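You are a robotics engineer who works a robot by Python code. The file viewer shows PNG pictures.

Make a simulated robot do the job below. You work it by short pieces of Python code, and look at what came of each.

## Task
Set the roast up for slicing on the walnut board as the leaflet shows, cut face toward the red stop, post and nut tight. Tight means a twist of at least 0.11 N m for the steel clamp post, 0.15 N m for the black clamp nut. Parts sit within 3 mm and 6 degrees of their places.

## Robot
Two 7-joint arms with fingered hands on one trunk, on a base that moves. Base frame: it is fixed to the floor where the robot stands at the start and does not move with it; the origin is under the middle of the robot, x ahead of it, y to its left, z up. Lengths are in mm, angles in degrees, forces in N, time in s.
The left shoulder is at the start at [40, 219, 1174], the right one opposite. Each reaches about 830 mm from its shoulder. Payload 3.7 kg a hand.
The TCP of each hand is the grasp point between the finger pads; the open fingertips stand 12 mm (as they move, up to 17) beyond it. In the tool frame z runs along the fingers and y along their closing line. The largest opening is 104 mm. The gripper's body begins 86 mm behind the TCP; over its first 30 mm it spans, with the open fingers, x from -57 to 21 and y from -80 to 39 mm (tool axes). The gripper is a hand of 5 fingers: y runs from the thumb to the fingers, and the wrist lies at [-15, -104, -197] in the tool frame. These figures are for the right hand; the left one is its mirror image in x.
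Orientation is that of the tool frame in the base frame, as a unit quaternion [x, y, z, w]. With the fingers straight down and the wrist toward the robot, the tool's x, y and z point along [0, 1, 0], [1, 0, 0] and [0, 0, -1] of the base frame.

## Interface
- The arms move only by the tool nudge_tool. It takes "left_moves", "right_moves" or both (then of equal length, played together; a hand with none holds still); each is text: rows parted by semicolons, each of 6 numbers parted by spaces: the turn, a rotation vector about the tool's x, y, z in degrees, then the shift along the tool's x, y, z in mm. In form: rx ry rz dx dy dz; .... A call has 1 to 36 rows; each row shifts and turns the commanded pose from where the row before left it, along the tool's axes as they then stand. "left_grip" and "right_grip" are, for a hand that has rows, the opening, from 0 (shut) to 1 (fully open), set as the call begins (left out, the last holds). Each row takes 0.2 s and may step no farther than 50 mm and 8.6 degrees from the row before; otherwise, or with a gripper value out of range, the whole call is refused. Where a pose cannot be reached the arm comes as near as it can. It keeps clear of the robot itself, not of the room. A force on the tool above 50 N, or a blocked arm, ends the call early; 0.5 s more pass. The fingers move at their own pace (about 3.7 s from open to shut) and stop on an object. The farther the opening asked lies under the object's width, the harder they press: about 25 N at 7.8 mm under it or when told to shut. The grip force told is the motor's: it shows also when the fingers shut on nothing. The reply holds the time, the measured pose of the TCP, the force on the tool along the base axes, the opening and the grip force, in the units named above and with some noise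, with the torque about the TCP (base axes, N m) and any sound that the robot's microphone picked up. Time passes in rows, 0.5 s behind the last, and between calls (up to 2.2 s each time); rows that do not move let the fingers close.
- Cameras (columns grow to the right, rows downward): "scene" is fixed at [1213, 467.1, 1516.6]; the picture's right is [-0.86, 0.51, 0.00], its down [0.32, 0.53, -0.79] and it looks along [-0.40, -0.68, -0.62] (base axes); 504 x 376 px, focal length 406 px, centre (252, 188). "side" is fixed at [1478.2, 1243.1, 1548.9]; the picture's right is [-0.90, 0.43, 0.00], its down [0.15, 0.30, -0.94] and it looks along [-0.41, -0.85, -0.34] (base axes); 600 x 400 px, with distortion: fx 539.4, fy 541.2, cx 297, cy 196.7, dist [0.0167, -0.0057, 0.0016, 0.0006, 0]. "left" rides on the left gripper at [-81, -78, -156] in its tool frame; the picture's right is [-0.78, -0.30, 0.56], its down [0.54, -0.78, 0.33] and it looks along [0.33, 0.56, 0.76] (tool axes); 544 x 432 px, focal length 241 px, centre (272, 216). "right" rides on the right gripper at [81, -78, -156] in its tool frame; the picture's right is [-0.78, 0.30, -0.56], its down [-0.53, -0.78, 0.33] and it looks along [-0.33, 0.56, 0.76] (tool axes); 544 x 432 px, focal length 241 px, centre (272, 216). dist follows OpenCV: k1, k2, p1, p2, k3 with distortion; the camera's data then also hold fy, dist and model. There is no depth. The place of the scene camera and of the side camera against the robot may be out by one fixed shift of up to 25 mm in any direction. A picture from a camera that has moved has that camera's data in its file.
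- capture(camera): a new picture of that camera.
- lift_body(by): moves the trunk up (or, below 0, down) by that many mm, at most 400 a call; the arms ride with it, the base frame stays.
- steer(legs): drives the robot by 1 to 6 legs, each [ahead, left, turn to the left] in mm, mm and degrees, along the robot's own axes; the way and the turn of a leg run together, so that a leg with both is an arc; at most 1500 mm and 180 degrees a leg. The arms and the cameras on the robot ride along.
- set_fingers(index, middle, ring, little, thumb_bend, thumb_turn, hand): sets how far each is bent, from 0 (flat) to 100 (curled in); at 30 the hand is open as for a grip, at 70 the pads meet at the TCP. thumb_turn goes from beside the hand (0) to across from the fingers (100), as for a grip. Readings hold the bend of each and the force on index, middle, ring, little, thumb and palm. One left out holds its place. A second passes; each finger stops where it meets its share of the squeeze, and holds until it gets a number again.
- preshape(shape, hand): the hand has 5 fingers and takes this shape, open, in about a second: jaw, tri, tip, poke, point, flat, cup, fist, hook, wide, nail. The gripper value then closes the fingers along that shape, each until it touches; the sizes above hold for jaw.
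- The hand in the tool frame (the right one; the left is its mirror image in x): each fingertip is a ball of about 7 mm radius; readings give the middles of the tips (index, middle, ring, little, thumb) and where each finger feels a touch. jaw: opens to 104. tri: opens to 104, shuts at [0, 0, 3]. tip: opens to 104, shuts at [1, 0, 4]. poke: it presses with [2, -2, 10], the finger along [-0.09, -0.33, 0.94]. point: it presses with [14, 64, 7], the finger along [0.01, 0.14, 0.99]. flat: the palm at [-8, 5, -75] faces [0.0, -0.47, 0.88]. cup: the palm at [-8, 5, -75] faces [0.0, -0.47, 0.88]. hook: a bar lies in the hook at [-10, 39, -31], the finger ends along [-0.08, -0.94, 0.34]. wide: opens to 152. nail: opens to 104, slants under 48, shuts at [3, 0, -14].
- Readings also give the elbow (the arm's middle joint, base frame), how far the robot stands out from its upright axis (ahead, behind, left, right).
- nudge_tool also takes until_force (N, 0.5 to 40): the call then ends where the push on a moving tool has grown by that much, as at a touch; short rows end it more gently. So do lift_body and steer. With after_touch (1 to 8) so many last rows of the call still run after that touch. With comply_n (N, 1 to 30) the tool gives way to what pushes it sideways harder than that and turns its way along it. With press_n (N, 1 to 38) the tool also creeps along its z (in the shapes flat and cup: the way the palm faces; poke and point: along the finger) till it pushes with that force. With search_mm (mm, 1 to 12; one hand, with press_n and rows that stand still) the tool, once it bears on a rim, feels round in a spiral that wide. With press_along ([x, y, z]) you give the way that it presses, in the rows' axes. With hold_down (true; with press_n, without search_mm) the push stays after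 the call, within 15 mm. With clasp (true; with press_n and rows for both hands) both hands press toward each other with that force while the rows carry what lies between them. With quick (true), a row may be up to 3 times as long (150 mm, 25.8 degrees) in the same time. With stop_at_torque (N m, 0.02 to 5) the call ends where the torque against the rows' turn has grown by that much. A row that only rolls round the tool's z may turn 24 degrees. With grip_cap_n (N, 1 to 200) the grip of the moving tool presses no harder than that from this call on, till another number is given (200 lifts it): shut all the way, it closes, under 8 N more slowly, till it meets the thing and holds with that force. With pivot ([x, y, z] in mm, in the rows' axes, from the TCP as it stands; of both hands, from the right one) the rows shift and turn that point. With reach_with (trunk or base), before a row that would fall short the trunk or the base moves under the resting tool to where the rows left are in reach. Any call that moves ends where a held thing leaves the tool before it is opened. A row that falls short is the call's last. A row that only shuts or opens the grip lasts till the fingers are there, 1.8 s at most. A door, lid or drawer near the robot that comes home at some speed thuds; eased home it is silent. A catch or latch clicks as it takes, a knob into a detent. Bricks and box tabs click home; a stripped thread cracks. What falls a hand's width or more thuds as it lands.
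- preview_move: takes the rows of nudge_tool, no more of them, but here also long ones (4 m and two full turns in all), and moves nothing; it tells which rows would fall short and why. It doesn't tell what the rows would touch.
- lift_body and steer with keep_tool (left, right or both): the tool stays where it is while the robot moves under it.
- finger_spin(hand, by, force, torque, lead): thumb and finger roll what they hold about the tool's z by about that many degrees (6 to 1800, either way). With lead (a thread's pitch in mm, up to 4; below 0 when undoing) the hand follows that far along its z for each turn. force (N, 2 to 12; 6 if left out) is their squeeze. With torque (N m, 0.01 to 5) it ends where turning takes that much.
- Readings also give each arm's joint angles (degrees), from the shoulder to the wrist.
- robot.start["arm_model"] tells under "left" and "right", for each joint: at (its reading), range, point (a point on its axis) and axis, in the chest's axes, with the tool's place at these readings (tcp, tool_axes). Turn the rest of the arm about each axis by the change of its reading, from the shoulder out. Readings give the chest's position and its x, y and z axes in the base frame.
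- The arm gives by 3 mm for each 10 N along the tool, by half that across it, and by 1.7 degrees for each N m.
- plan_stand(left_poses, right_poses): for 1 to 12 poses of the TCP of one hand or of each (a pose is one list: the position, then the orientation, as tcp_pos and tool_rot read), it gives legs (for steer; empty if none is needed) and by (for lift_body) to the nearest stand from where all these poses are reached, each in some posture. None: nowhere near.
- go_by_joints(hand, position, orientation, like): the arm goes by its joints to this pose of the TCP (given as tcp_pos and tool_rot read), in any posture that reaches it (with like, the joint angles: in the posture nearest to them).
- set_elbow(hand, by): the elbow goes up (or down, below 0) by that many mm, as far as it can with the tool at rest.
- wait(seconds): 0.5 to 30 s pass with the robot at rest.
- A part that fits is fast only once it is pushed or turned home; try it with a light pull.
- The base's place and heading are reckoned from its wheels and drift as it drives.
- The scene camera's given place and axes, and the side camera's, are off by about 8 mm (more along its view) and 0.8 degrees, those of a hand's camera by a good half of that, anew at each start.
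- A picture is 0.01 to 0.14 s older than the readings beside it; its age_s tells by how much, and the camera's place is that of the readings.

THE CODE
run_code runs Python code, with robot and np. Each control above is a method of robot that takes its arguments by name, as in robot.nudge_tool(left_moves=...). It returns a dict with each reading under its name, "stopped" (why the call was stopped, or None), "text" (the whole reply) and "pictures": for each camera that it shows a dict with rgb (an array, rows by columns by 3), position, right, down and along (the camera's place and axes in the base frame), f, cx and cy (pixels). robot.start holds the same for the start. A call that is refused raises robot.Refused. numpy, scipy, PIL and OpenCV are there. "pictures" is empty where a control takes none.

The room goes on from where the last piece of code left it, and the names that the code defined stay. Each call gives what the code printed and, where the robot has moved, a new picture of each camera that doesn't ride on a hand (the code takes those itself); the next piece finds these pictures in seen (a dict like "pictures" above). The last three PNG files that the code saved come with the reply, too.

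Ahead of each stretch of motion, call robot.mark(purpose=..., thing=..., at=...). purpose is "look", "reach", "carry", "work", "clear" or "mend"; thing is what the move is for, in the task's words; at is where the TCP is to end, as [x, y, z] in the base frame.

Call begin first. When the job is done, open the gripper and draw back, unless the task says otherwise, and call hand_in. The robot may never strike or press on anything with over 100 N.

Request:
begin()

```text
The code runs in /workdir/runs/start0.
time: 0.0
left_tcp_pos: [491.3, -14.7, 1179.0]
left_tool_rot: [0.706, 0.708, 0.0, -0.001]
left_contact_force: [-0.3, -0.4, 0.9]
left_torque: [0.0, 0.03, 0.0]
left_grip_width: 103.7
left_grasp_force: 0.1
left_shape: jaw
left_bend: [30.0, 30.0, 30.0, 30.0, 30.0, 97.0]
left_finger forces: [0.1, 0.0, 0.0, 0.0, 0.0, 0.0]
left_fingertips: [[-6.1, 58.1, 2.9], [10.9, 58.2, 4.7], [27.6, 59.6, -0.3], [43.5, 57.2, -19.3], [0.3, -59.0, 1.2]]
left_joint angles: [109.6, 13.7, -76.1, 91.2, 73.1, -99.6, 74.1]
left_elbow: [334.1, 274.7, 1280.3]
right_tcp_pos: [353.4, -353.8, 1114.0]
right_tool_rot: [0.707, 0.707, 0.0, -0.001]
right_contact_force: [-1.1, -0.3, -0.4]
right_torque: [-0.03, -0.02, -0.02]
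right_grip_width: 103.3
right_grasp_force: 0.1
right_shape: jaw
right_bend: [30.0, 30.0, 30.0, 30.0, 30.0, 97.0]
right_finger forces: [0.0, 0.0, 0.1, 0.0, 0.0, 0.0]
right_fingertips: [[5.8, 57.9, 3.0], [-10.5, 58.9, 3.9], [-27.7, 59.4, 0.2], [-43.3, 57.0, -18.7], [0.0, -59.1, 2.2]]
right_joint angles: [73.1, 92.7, -40.6, 131.2, -91.3, 85.2, -140.4]
right_elbow: [44.9, -537.8, 1191.1]
trunk travel left (down, up): [-411.0, 60.0]
robot x, y, heading: [-0.2, -0.3, 0.1]
stands out: [568.0, 336.0, 338.0, 606.0]
chest position: [2.0, -1.4, 1173.3]
chest axes: [[1.0, 0.0, -0.0015], [0.0, 1.0, 0.0018], [0.0015, -0.0018, 1.0]]
at 0 s; pictures: scene, side
```

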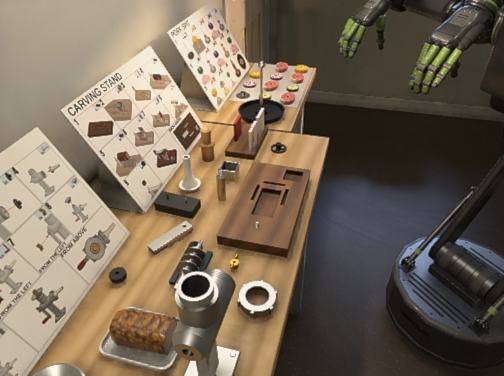

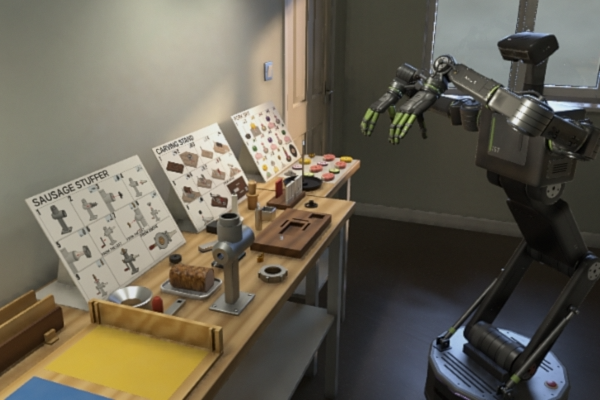

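```python
from PIL import Image
import cv2, os
print(robot.start.keys())
for k,v in robot.start['pictures'].items():
    print(k,{a:b for a,b in v.items() if a!='rgb'}, v['rgb'].shape)
print(robot.start['arm_model'])
def save(rgb,name,scale=2,box=None):
    im=Image.fromarray(np.asarray(rgb).astype(np.uint8))
    if box: im=im.crop(box)
    im=im.resize((int(im.width*scale),int(im.height*scale)),Image.LANCZOS)
    im.save(name)
r=robot.capture(camera='left'); print(r.keys()); L0=r['pictures']['left']
r=robot.capture(camera='right'); R0=r['pictures']['right']
print({a:b for a,b in L0.items() if a!='rgb'})
save(L0['rgb'],'l.png');save(R0['rgb'],'r.png')
save(robot.start['pictures']['scene']['rgb'],'s.png',3)
```

```text
dict_keys(['stopped', 'text', 'time', 'left_tcp_pos', 'left_tool_rot', 'left_contact_force', 'left_torque', 'left_grip_width', 'left_grasp_force', 'left_shape', 'left_bend', 'left_finger forces', 'left_fingertips', 'left_joint angles', 'left_elbow', 'right_tcp_pos', 'right_tool_rot', 'right_contact_force', 'right_torque', 'right_grip_width', 'right_grasp_force', 'right_shape', 'right_bend', 'right_finger forces', 'right_fingertips', 'right_joint angles', 'right_elbow', 'trunk travel left (down, up)', 'robot x, y, heading', 'stands out', 'chest position', 'chest axes', 'pictures', 'arm_model'])
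scene {'position': array([1213. ,  467.1, 1516.6]), 'right': array([-0.8602,  0.5099,  0.    ]), 'down': array([ 0.3153,  0.532 , -0.7858]), 'along': array([-0.4007, -0.676 , -0.6184]), 'f': 406.3, 'cx': 252.0, 'cy': 188.0, 'age_s': 0.067} (376, 504, 3)
right {'position': array([ 275.6, -273.7, 1268.2]), 'right': array([ 0.2985, -0.7764,  0.5551]), 'down': array([-0.7771, -0.5353, -0.3309]), 'along': array([ 0.5541, -0.3326, -0.7632]), 'f': 240.7, 'cx': 272.0, 'cy': 216.0, 'age_s': 0.041} (432, 544, 3)
left {'position': array([ 414.8,  -94.8, 1335.8]), 'right': array([-0.2969, -0.7769, -0.5554]), 'down': array([-0.7772,  0.5344, -0.332 ]), 'along': array([ 0.5548,  0.3331, -0.7625]), 'f': 240.7, 'cx': 272.0, 'cy': 216.0, 'age_s': 0.05} (432, 544, 3)
side {'position': array([1478.2, 1243.1, 1548.9]), 'right': array([-0.9023,  0.431 ,  0.    ]), 'down': array([ 0.1453,  0.3042, -0.9414]), 'along': array([-0.4058, -0.8495, -0.3372]), 'f': 539.4, 'cx': 297.0, 'cy': 196.7, 'fy': 541.2, 'dist': array([ 0.0167, -0.0057,  0.0016,  0.0006,  0.    ]), 'model': 'radial', 'age_s': 0.088} (400, 600, 3)
{'left': {'at': [109.6, 13.7, -76.07, 91.16, 73.08, -99.57, 74.07], 'range': [[-66.0, 170.0], [-23.0, 147.0], [-147.0, 147.0], [2.0, 144.0], [-164.0, 164.0], [-115.0, 115.0], [-172.0, 172.0]], 'point': [[38.3, 152.8, 0.4], [38.3, 221.3, 0.2], [125.3, 243.9, 31.3], [331.1, 277.8, 110.0], [360.4, 193.4, 144.7], [383.7, 4.8, 204.3], [416.9, 4.7, 160.4]], 'axis': [[0.0, -1.0, 0.0018], [-0.3368, 0.0017, 0.9416], [-0.9148, -0.2375, -0.3268], [0.3806, -0.2355, -0.8942], [-0.1169, 0.947, -0.2992], [-0.7668, -0.2775, -0.5788], [-0.6029, 0.0021, 0.7978]], 'slides': [False, False, False, False, False, False, False], 'tcp': [488.4, -10.7, 7.2], 'tool_axes': [[-0.0013, 1.0, -0.0036], [1.0, 0.0013,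 0.0014], [0.0014, -0.0036, -1.0]]}, 'right': {'at': [73.09, 92.66, -40.56, 131.18, -91.34, 85.25, -140.44], 'range': [[-66.0, 170.0], [-23.0, 147.0], [-147.0, 147.0], [2.0, 144.0], [-164.0, 164.0], [-115.0, 115.0], [-172.0, 172.0]], 'point': [[38.3, -148.5, 0.9], [38.3, -217.0, 1.0], [34.0, -312.1, 2.5], [41.0, -534.4, 16.7], [113.5, -490.3, 61.1], [245.5, -363.7, 139.9], [278.6, -363.8, 96.0]], 'axis': [[0.0, -1.0, 0.0018], [-0.2894, -0.0017, -0.9572], [-0.0444, -0.9989, 0.0152], [-0.5382, 0.0368, 0.842], [0.6627, 0.6357, 0.3958], [-0.508, 0.7699, -0.3861], [0.6033, -0.0019, -0.7975]], 'slides': [False, False, False, False, False, False, False], 'tcp': [350.3, -349.2, -57.2], 'tool_axes': [[0.0, 1.0, -0.0024], [1.0, 0.0, 0.0018], [0.0018, -0.0024, -1.0]]}}
dict_keys(['stopped', 'text', 'taken', 'pictures'])
{'position': array([ 414.8,  -94.8, 1335.8]), 'right': array([-0.2969, -0.7769, -0.5554]), 'down': array([-0.7772,  0.5344, -0.332 ]), 'along': array([ 0.5548,  0.3331, -0.7625]), 'f': 240.7, 'cx': 272.0, 'cy': 216.0, 'age_s': 0.05}
at 0 s; pictures: l.png, r.png, s.png
```

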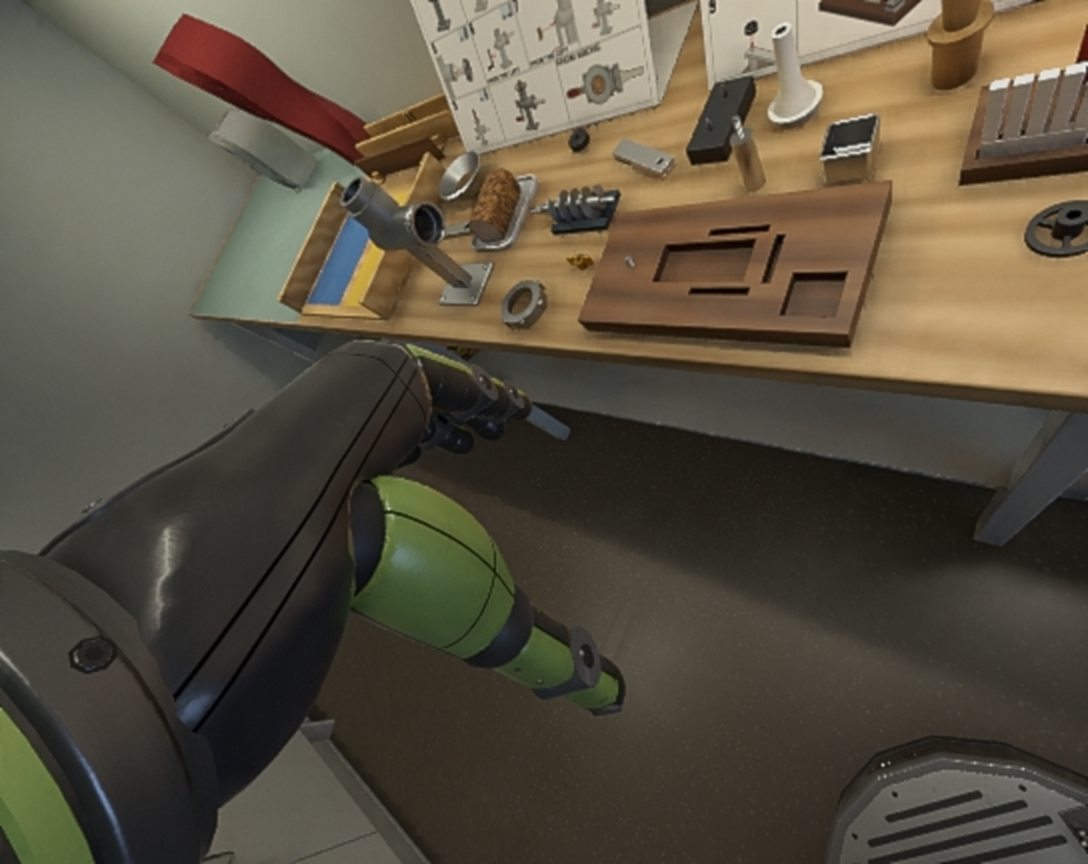

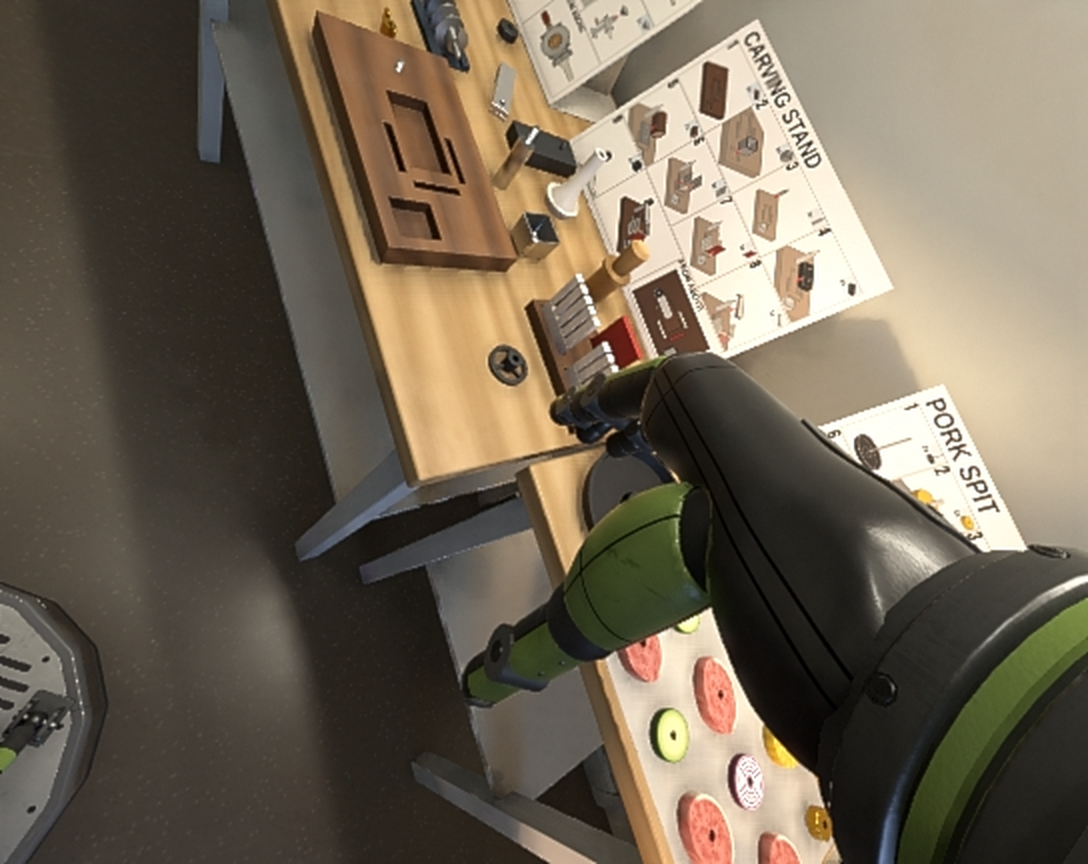

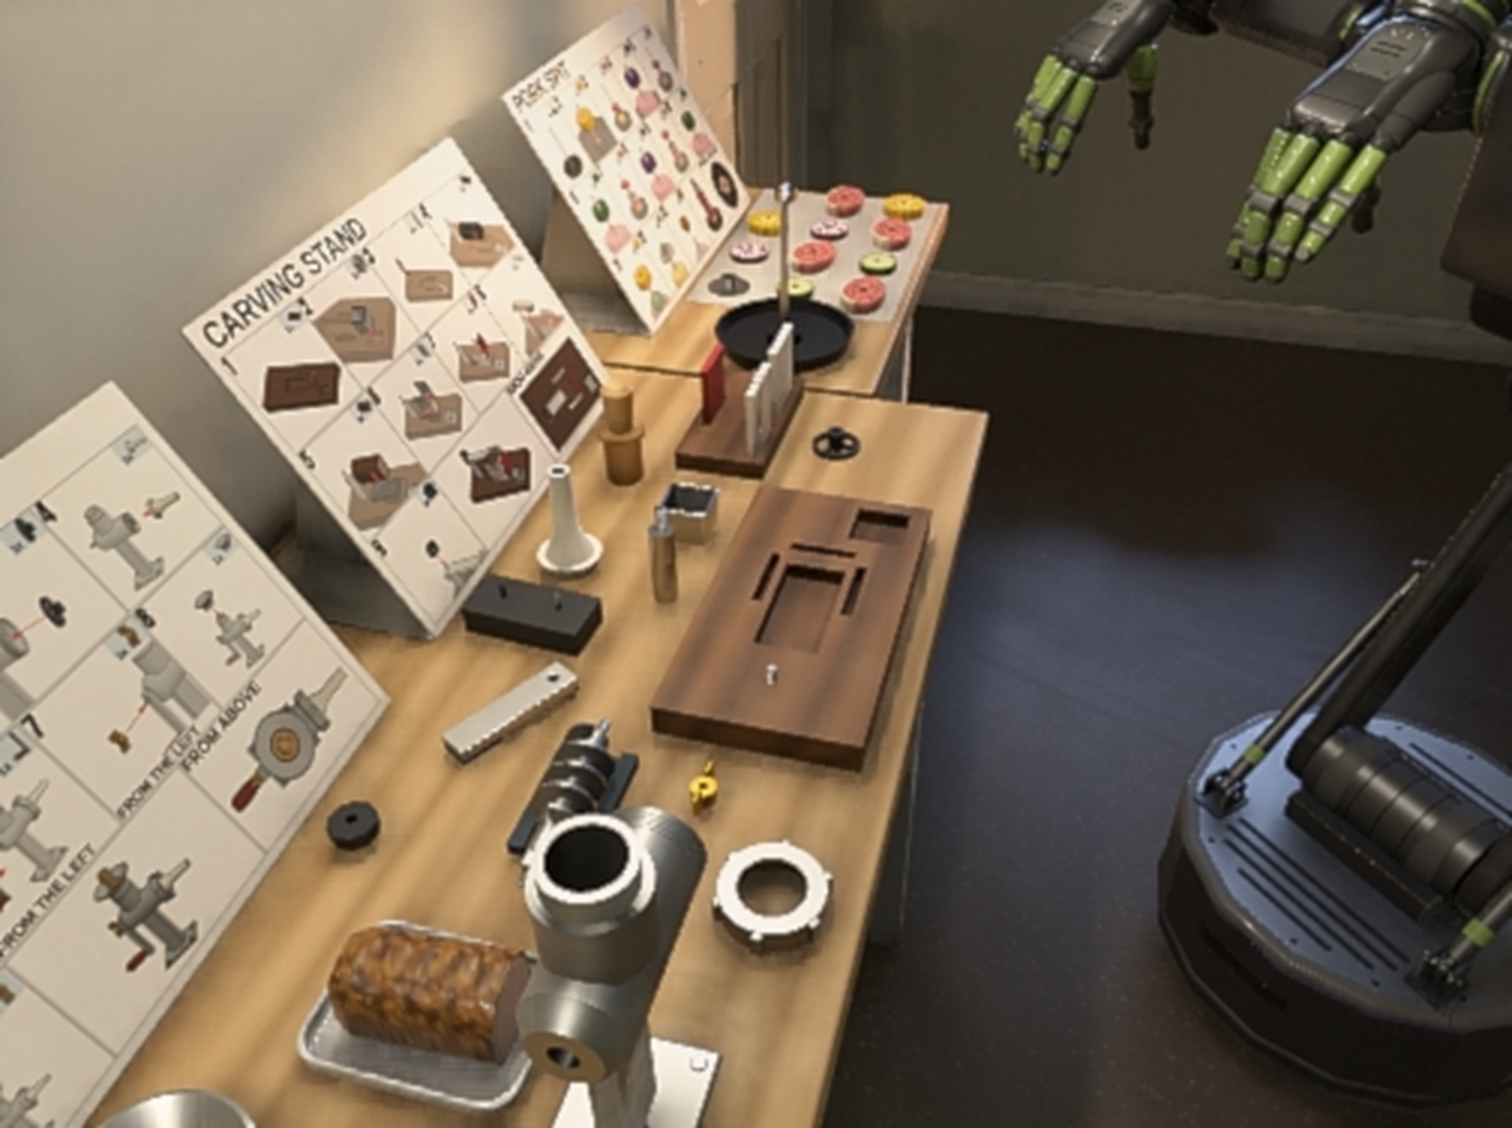

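```python
from scipy.spatial.transform import Rotation as Rot
def cap(cam,n=8):
    ims=[];ps=[]
    for i in range(n):
        p=robot.capture(camera=cam)['pictures'][cam]; ims.append(p['rgb'].astype(float)); ps.append(p)
    q=dict(ps[0]); q['rgb']=np.mean(ims,0).round().astype(np.uint8)
    for k in ['position','right','down','along']:
        q[k]=np.mean([p[k] for p in ps],0)
    q['ims']=ims
    return q
import time
t=time.time()
S0=cap('scene',10);R0=cap('right',10);L0=cap('left',10);D0=cap('side',10)
print(time.time()-t)
print(np.std(S0['ims'],0).mean(),np.std(R0['ims'],0).mean())
def rect(p,quad,W,H,name):
    M=cv2.getPerspectiveTransform(np.float32(quad),np.float32([[0,0],[W,0],[W,H],[0,H]]))
    im=cv2.warpPerspective(p['rgb'],M,(W,H),flags=cv2.INTER_CUBIC)
    Image.fromarray(im).save(name)
rect(S0,np.array([[182,330],[450,138],[625,400],[430,638]])/3,1200,1100,'a.png')
rect(R0,np.array([[757,18],[892,288],[690,380],[570,143]])/2,1200,1100,'b.png')
save(D0['rgb'],'c.png',4,(130,90,380,330))
```

```text
9.108234882354736
0.7061546324506545 5.892947676481159
at 0 s; pictures: a.png, b.png, c.png
```

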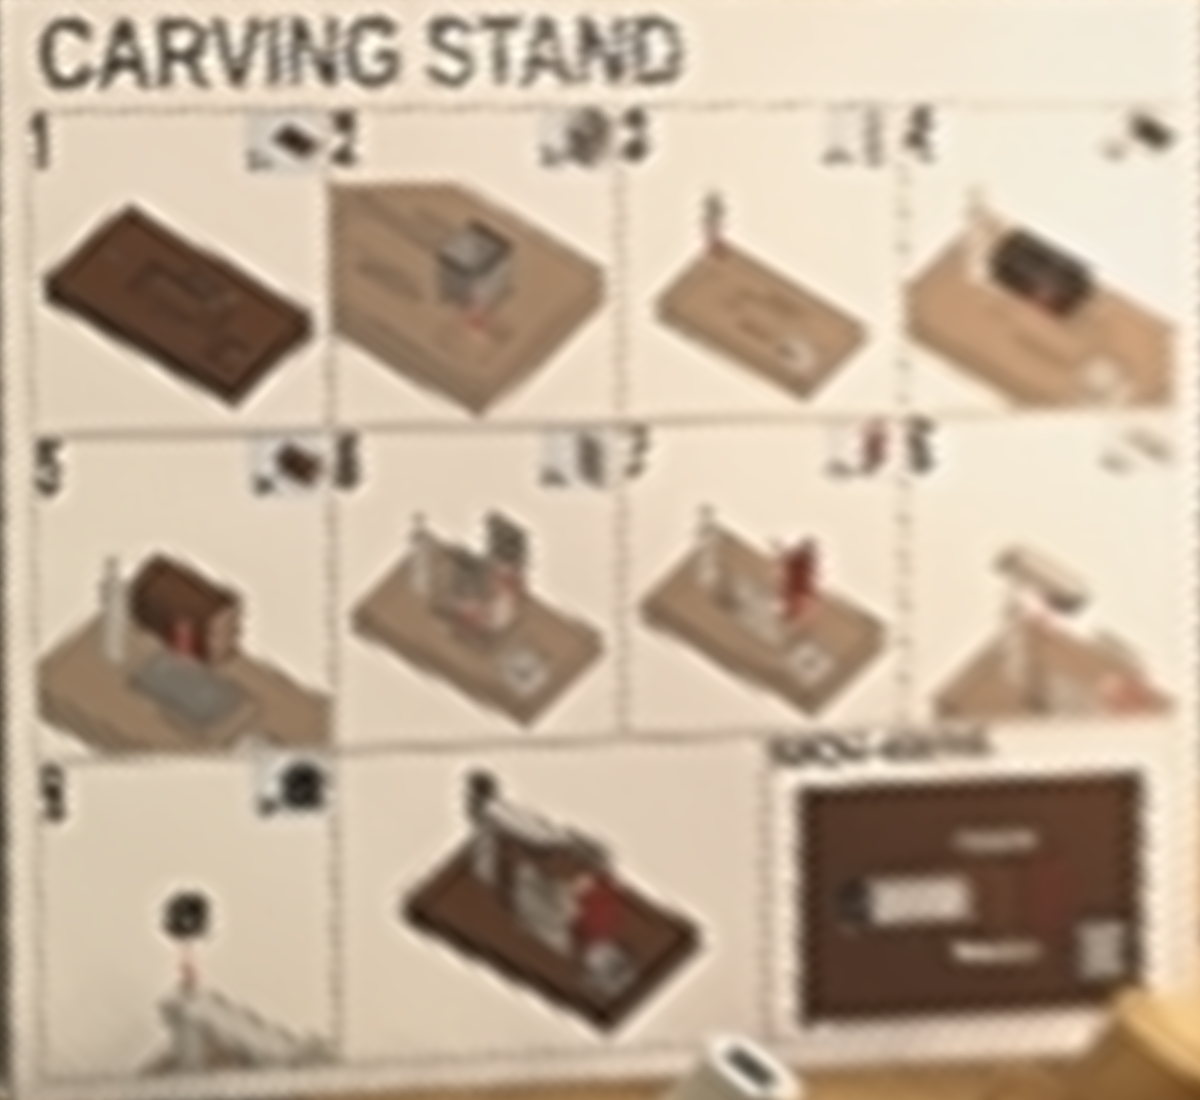

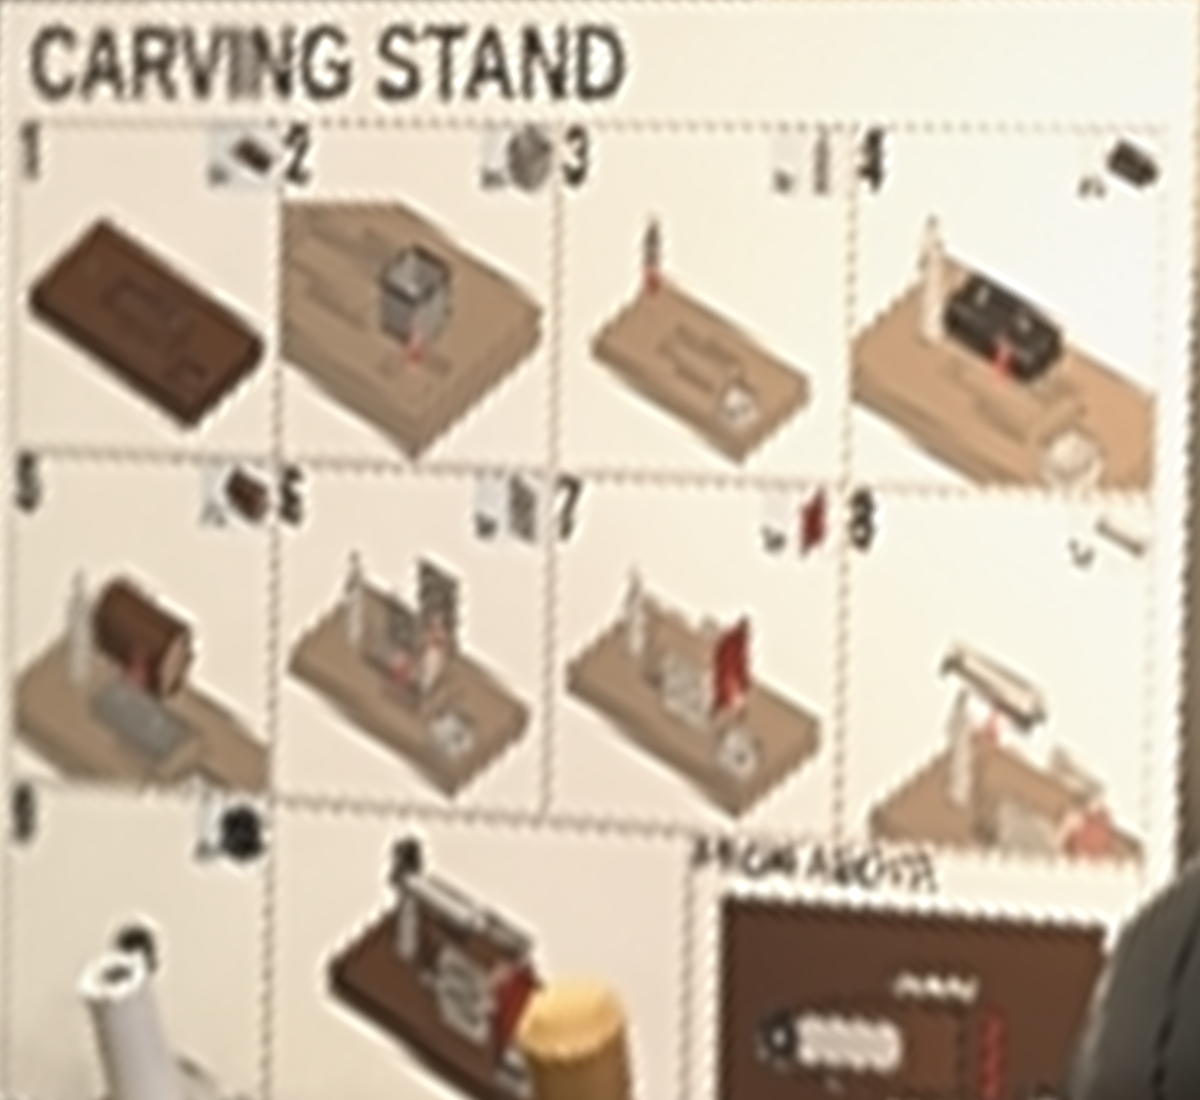

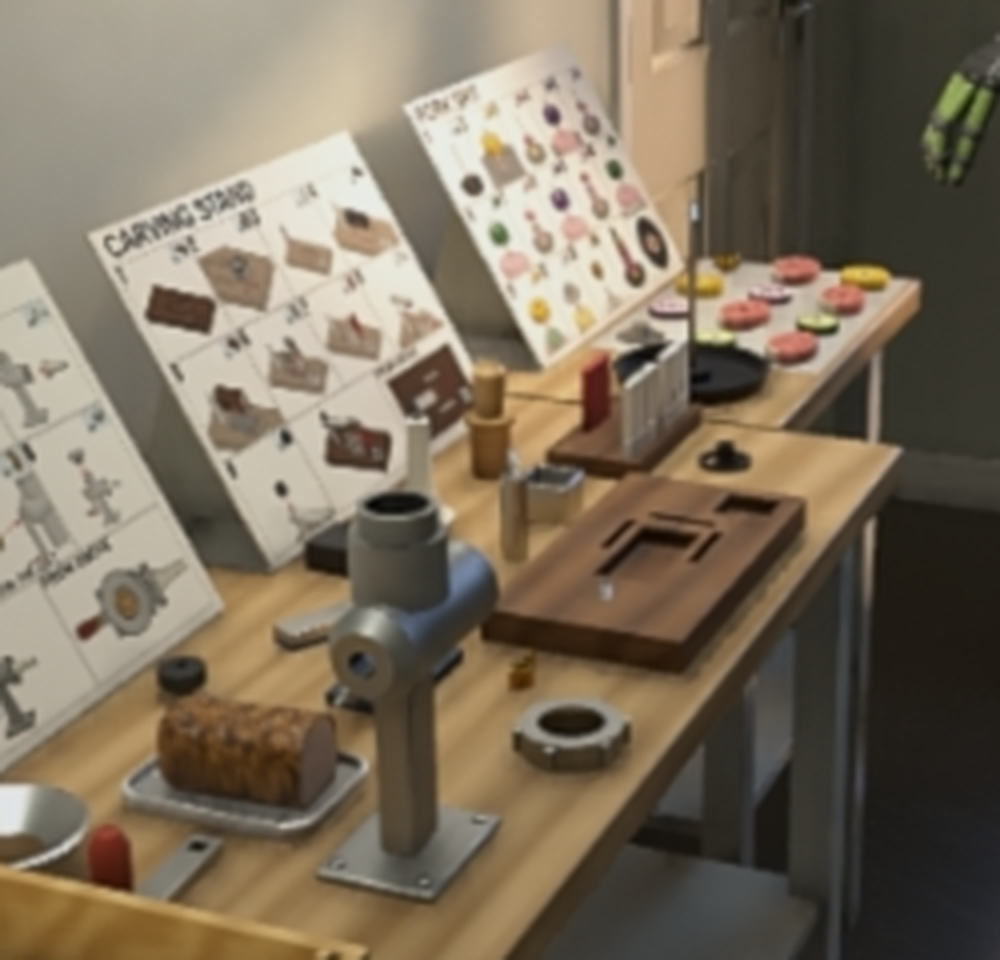

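```python
from PIL import ImageDraw
from scipy.optimize import least_squares
np.set_printoptions(precision=2,suppress=True,linewidth=160)
def camR(p):
    M=np.array([p['right'],p['down'],p['along']],float)
    U,_,Vt=np.linalg.svd(M); return U@Vt
def proj(p,X):
    X=np.asarray(X,float); c=(X-p['position'])@camR(p).T
    x=c[...,0]/c[...,2]; y=c[...,1]/c[...,2]
    if 'dist' in p:
        k1,k2,p1,p2,k3=p['dist']; r2=x*x+y*y; s=1+k1*r2+k2*r2*r2
        x,y=x*s+2*p1*x*y+p2*(r2+2*x*x), y*s+p1*(r2+2*y*y)+2*p2*x*y
    return np.stack([p['cx']+p['f']*x,p['cy']+p.get('fy',p['f'])*y],-1)
def ray(p,uv):
    x=(uv[0]-p['cx'])/p['f']; y=(uv[1]-p['cy'])/p.get('fy',p['f'])
    if 'dist' in p:
        x,y=cv2.undistortPoints(np.array([[[x,y]]],float),np.eye(3),p['dist'])[0,0]
    d=np.array([x,y,1.])@camR(p); return d/np.linalg.norm(d)
def onz(p,uv,z):
    d=ray(p,uv); return p['position']+d*(z-p['position'][2])/d[2]
def tri(obs):
    A=np.zeros((3,3));b=np.zeros(3)
    for p,uv in obs:
        d=ray(p,uv); M=np.eye(3)-np.outer(d,d); A+=M;b+=M@p['position']
    X=np.linalg.solve(A,b)
    return X,np.array([proj(p,X)-uv for p,uv in obs]).ravel()
def zoom(p,box,scale,name,pts=None,lines=None,step=10,gamma=1):
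    rgb=p['rgb'] if isinstance(p,dict) else p
    if gamma!=1: rgb=(255*(rgb/255.)**gamma).astype(np.uint8)
    im=Image.fromarray(rgb).crop(box); im=im.resize((im.width*scale,im.height*scale),Image.BICUBIC)
    d=ImageDraw.Draw(im)
    for u in range(-(-box[0]//step)*step,box[2],step):
        x=(u-box[0])*scale; d.line([x,0,x,8],fill='yellow'); d.text((x+2,8),str(u),fill='yellow')
        for v in range(-(-box[1]//step)*step,box[3],step):
            y=(v-box[1])*scale; d.point([(x,y),(x+1,y),(x,y+1),(x-1,y),(x,y-1)],fill='cyan')
    for v in range(-(-box[1]//step)*step,box[3],step):
        y=(v-box[1])*scale; d.line([0,y,8,y],fill='yellow'); d.text((10,y-5),str(v),fill='yellow')
    T=lambda X:[tuple(q) for q in (np.atleast_2d(proj(p,X))-box[:2])*scale]
    if pts is not None:
        for x,y in T(pts): d.ellipse([x-3,y-3,x+3,y+3],outline='lime')
    if lines is not None:
        for l in lines: d.line(T(l),fill='lime',width=1)
    im.save(name); return im
zoom(S0,(140,100,330,280),6,'a.png')
zoom(L0,(270,10,544,190),5,'b.png')
zoom(R0,(140,0,340,210),6,'c.png')
```

```text
at 0 s; pictures: a.png, b.png, c.png
```

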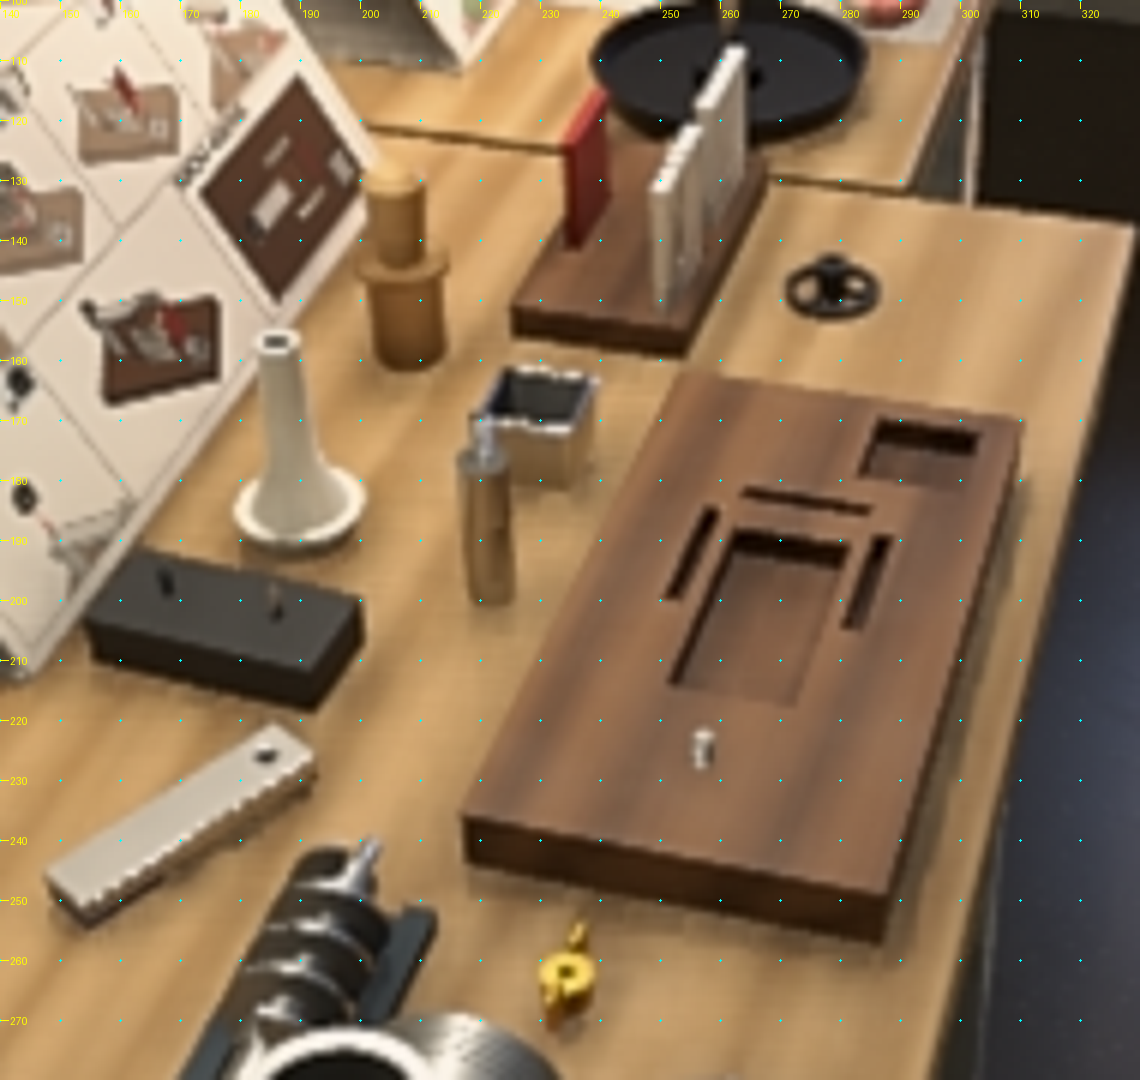

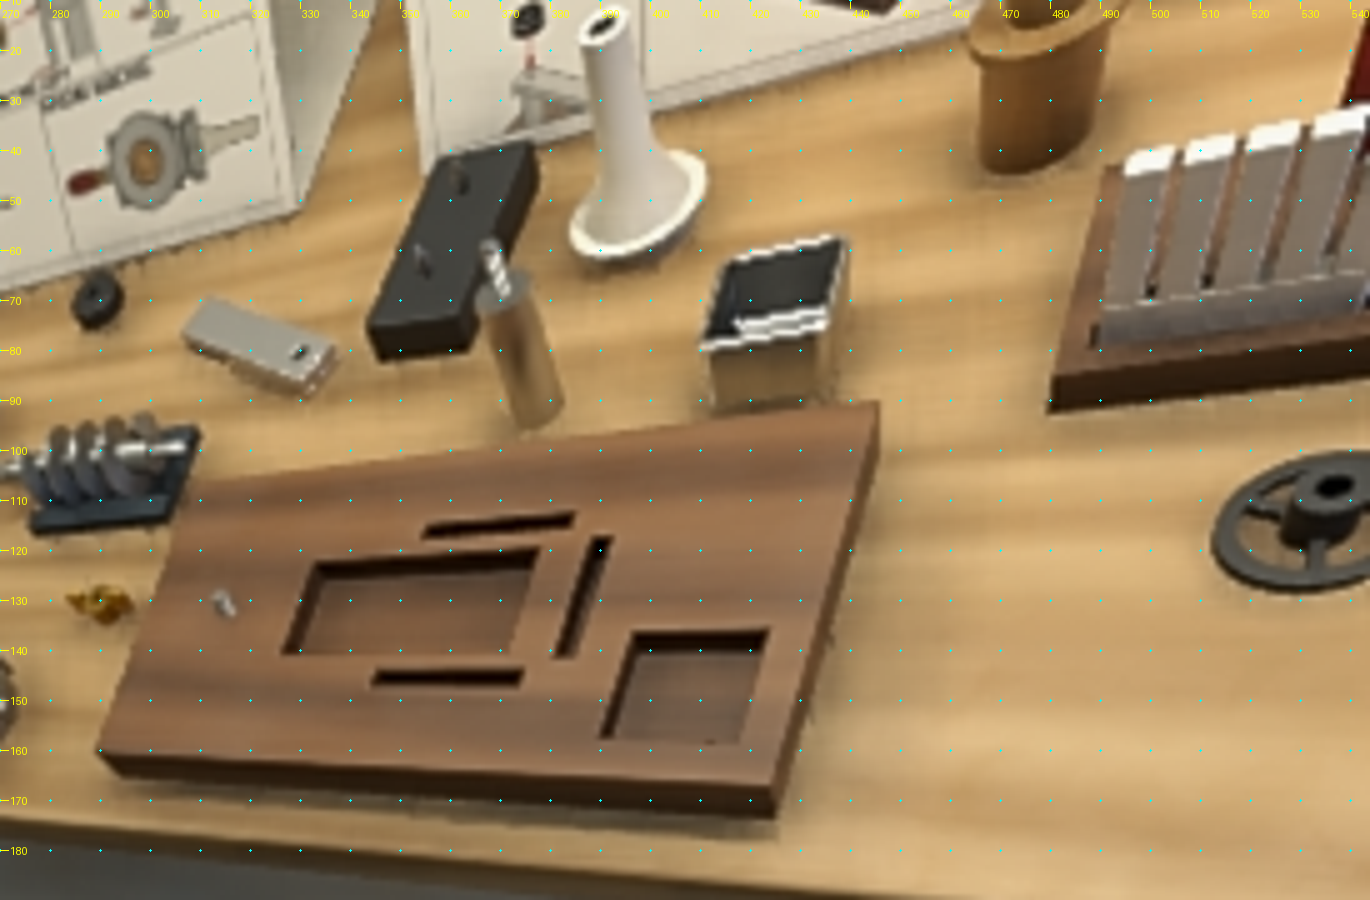

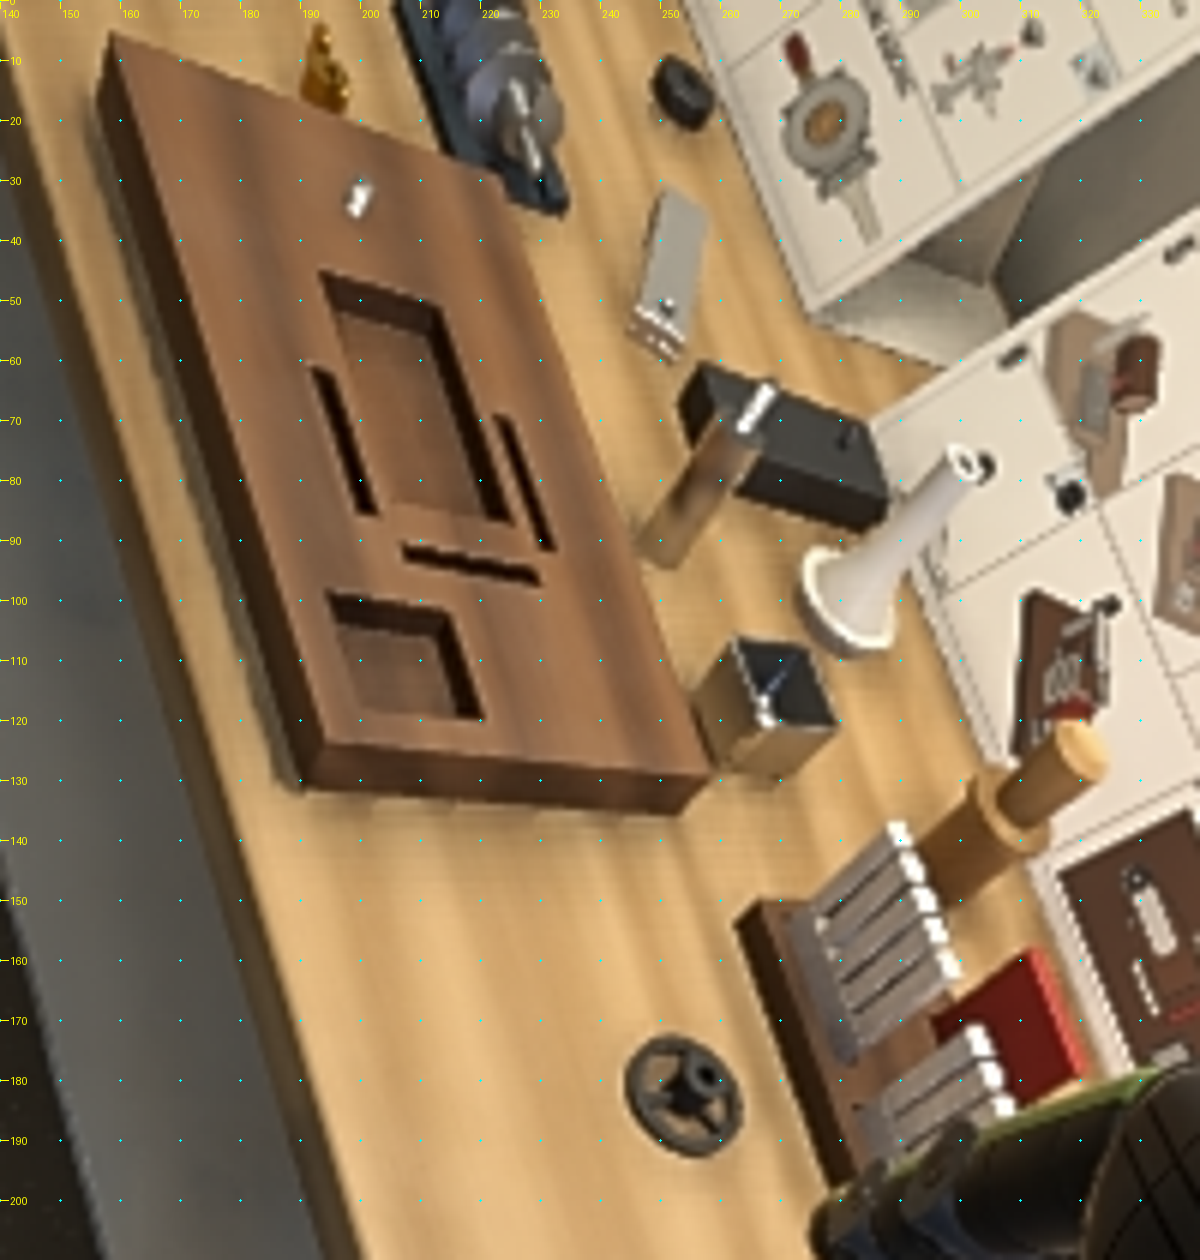

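```python
s=lambda x,y:(S0,np.array([140+x/6,100+y/6]))
l=lambda x,y:(L0,np.array([270+x/5,10+y/5]))
r_=lambda x,y:(R0,np.array([140+x/6,y/6]))
d_=lambda x,y:(D0,np.array([130+x/4,90+y/4]))
OB={'A':[s(462,817),l(190,482),r_(497,176),d_(482,614)],
'B':[s(889,896),l(96,752),r_(111,33),d_(684,643)],
'C':[s(1023,421),l(778,787),r_(326,740),d_(808,498)],
'D':[s(680,373),l(878,400),r_(714,776),d_(630,474)],
'Cb':[l(775,819),r_(303,788)],
'Bb':[s(882,945),l(123,777),r_(97,98),d_(683,671)],
'stud':[s(703,735),l(221,597),r_(364,187),d_(606,585)],
'posttop':[s(484,420),l(490,245),r_(766,390)],
'barhole':[s(265,756),l(299,351),r_(668,305)],
'funnel':[s(277,342),l(603,25),r_(964,464)],
'wheel':[s(832,262),l(1335,487),r_(705,1075)],
'rackc':[s(689,322),l(1051,377),r_(762,899)],
'pl1':[s(362,597),l(466,317)],
'pl2':[s(312,669),l(366,327),r_(703,361)],
'cup1':[s(582,428),l(703,347),r_(735,637)],
'cup2':[s(598,377),l(828,325),r_(766,724)],
'cup3':[s(503,367),l(845,238),r_(839,732)],
'nut':[(S0,np.array([353,820])/3),l(94,293),r_(689,88),d_(182,667)],
}
for k,o in OB.items():
    X,e=tri(o); print(k,X,e)
    o2=[q for q in o if q[0] is L0 or q[0] is R0]
    if len(o2)==2: print('     LR',*tri(o2))
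```

```text
A [ 967.78 -117.45  884.61] [-5.03  1.61  2.92  0.3  -0.04 -4.04  3.7   0.05]
     LR [1015.68 -112.12  851.19] [-0.02  0.7   0.63 -0.18]
B [855.58  -5.34 885.14] [-4.47  1.62  2.25 -0.94 -0.27 -4.13  4.32  0.42]
     LR [885.41   6.59 857.47] [ 0.01 -0.15 -0.18  0.02]
C [ 639.11 -213.91  883.65] [-3.5   0.61  1.66 -0.64  0.96 -2.22  3.66  0.55]
     LR [ 645.06 -213.81  871.45] [-0.1   0.48  0.43 -0.09]
D [ 751.33 -327.68  883.49] [-4.3  -0.02  2.53  0.95  0.6  -2.69  3.34  0.73]
     LR [ 768.53 -334.03  864.53] [-0.33  1.41  0.95 -0.28]
Cb [ 649.67 -213.41  839.57] [-0.11  0.55  0.5  -0.11]
     LR [ 649.67 -213.41  839.57] [-0.11  0.55  0.5  -0.11]
Bb [855.09  -6.37 860.51] [-3.94  1.01  1.82 -1.29  0.25 -3.49  4.53  1.08]
     LR [878.91   4.17 835.58] [ 0.02 -0.18 -0.22  0.02]
stud [875.41 -97.79 896.4 ] [-4.1   1.77  2.55 -0.65  0.57 -3.93  4.05  0.54]
     LR [906.79 -91.21 869.02] [-0.03  0.45  0.44 -0.1 ]
posttop [ 876.16 -258.45  947.68] [-2.01 -0.76  3.55  3.49 -0.08 -4.12]
     LR [ 915.64 -265.64  923.37] [-0.21  2.51  1.74 -0.67]
barhole [1004.12 -198.3   873.14] [-1.79 -0.58  2.78  1.59 -0.7  -3.23]
     LR [1052.98 -200.9   842.98] [-0.04  0.94  0.74 -0.25]
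funnel [ 928.58 -341.4   955.68] [-1.76 -0.87  3.6   3.19 -0.07 -3.47]
     LR [ 970.08 -353.75  933.11] [-0.28  2.42  1.44 -0.58]
wheel [ 624.36 -378.84  876.6 ] [-1.34 -0.47  2.69  3.58  0.05 -2.06]
     LR [ 636.43 -387.47  861.25] [-0.8   2.26  1.4  -0.41]
rackc [ 715.22 -365.6   878.85] [-1.57 -0.36  4.22  2.28 -0.71 -2.77]
     LR [ 739.02 -377.72  854.31] [-0.36  1.23  0.78 -0.23]
pl1 [ 934.96 -252.87  885.38] [-0.92 -1.08 -0.41  1.66]
pl2 [ 971.86 -225.94  882.45] [-1.95 -0.75  2.96  1.72 -0.88 -3.24]
     LR [1018.65 -230.75  853.1 ] [-0.06  0.91  0.69 -0.24]
cup1 [ 810.54 -301.05  894.39] [-2.35 -1.1   3.57  2.64 -1.33 -3.18]
     LR [ 844.08 -311.37  868.32] [-0.19  1.07  0.74 -0.23]
cup2 [ 783.58 -331.93  892.43] [-1.74 -0.73  3.02  2.83 -0.48 -2.67]
     LR [ 808.78 -341.56  871.46] [-0.36  1.65  1.08 -0.34]
cup3 [ 815.75 -361.2   890.8 ] [-1.45 -0.4   3.51  2.55 -0.15 -2.85]
     LR [ 845.54 -373.05  866.75] [-0.4   1.84  1.14 -0.37]
nut [1183.49 -138.47  873.8 ] [-6.31  0.85  2.82  0.17  0.39 -3.97  4.5   1.42]
     LR [1258.28 -133.72  833.79] [ 0.04  0.94  0.77 -0.31]
at 0 s; pictures: none, as the robot has not moved
```

```python
def pose(r,h): return np.array(r[h+'_tcp_pos'],float),Rot.from_quat(r[h+'_tool_rot'])
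def tipsW(r,h):
    p,R=pose(r,h); return p+R.apply(np.array(r[h+'_fingertips']))
st=robot.start
T=np.vstack([tipsW(st,'left'),tipsW(st,'right')])
i1=zoom(S0,(325,0,504,110),6,'a.png',pts=T,gamma=.7)
i2=zoom(D0,(340,70,519,160),6,'a.png',pts=T,gamma=.7)
im=Image.new('RGB',(i1.width,i1.height+i2.height));im.paste(i1,(0,0));im.paste(i2,(0,i1.height));im.save('a.png')
zoom(S0,(80,250,300,376),6,'b.png')
zoom(L0,(150,50,310,180),8,'c.png')
```

```text
at 0 s; pictures: a.png, b.png, c.png
```

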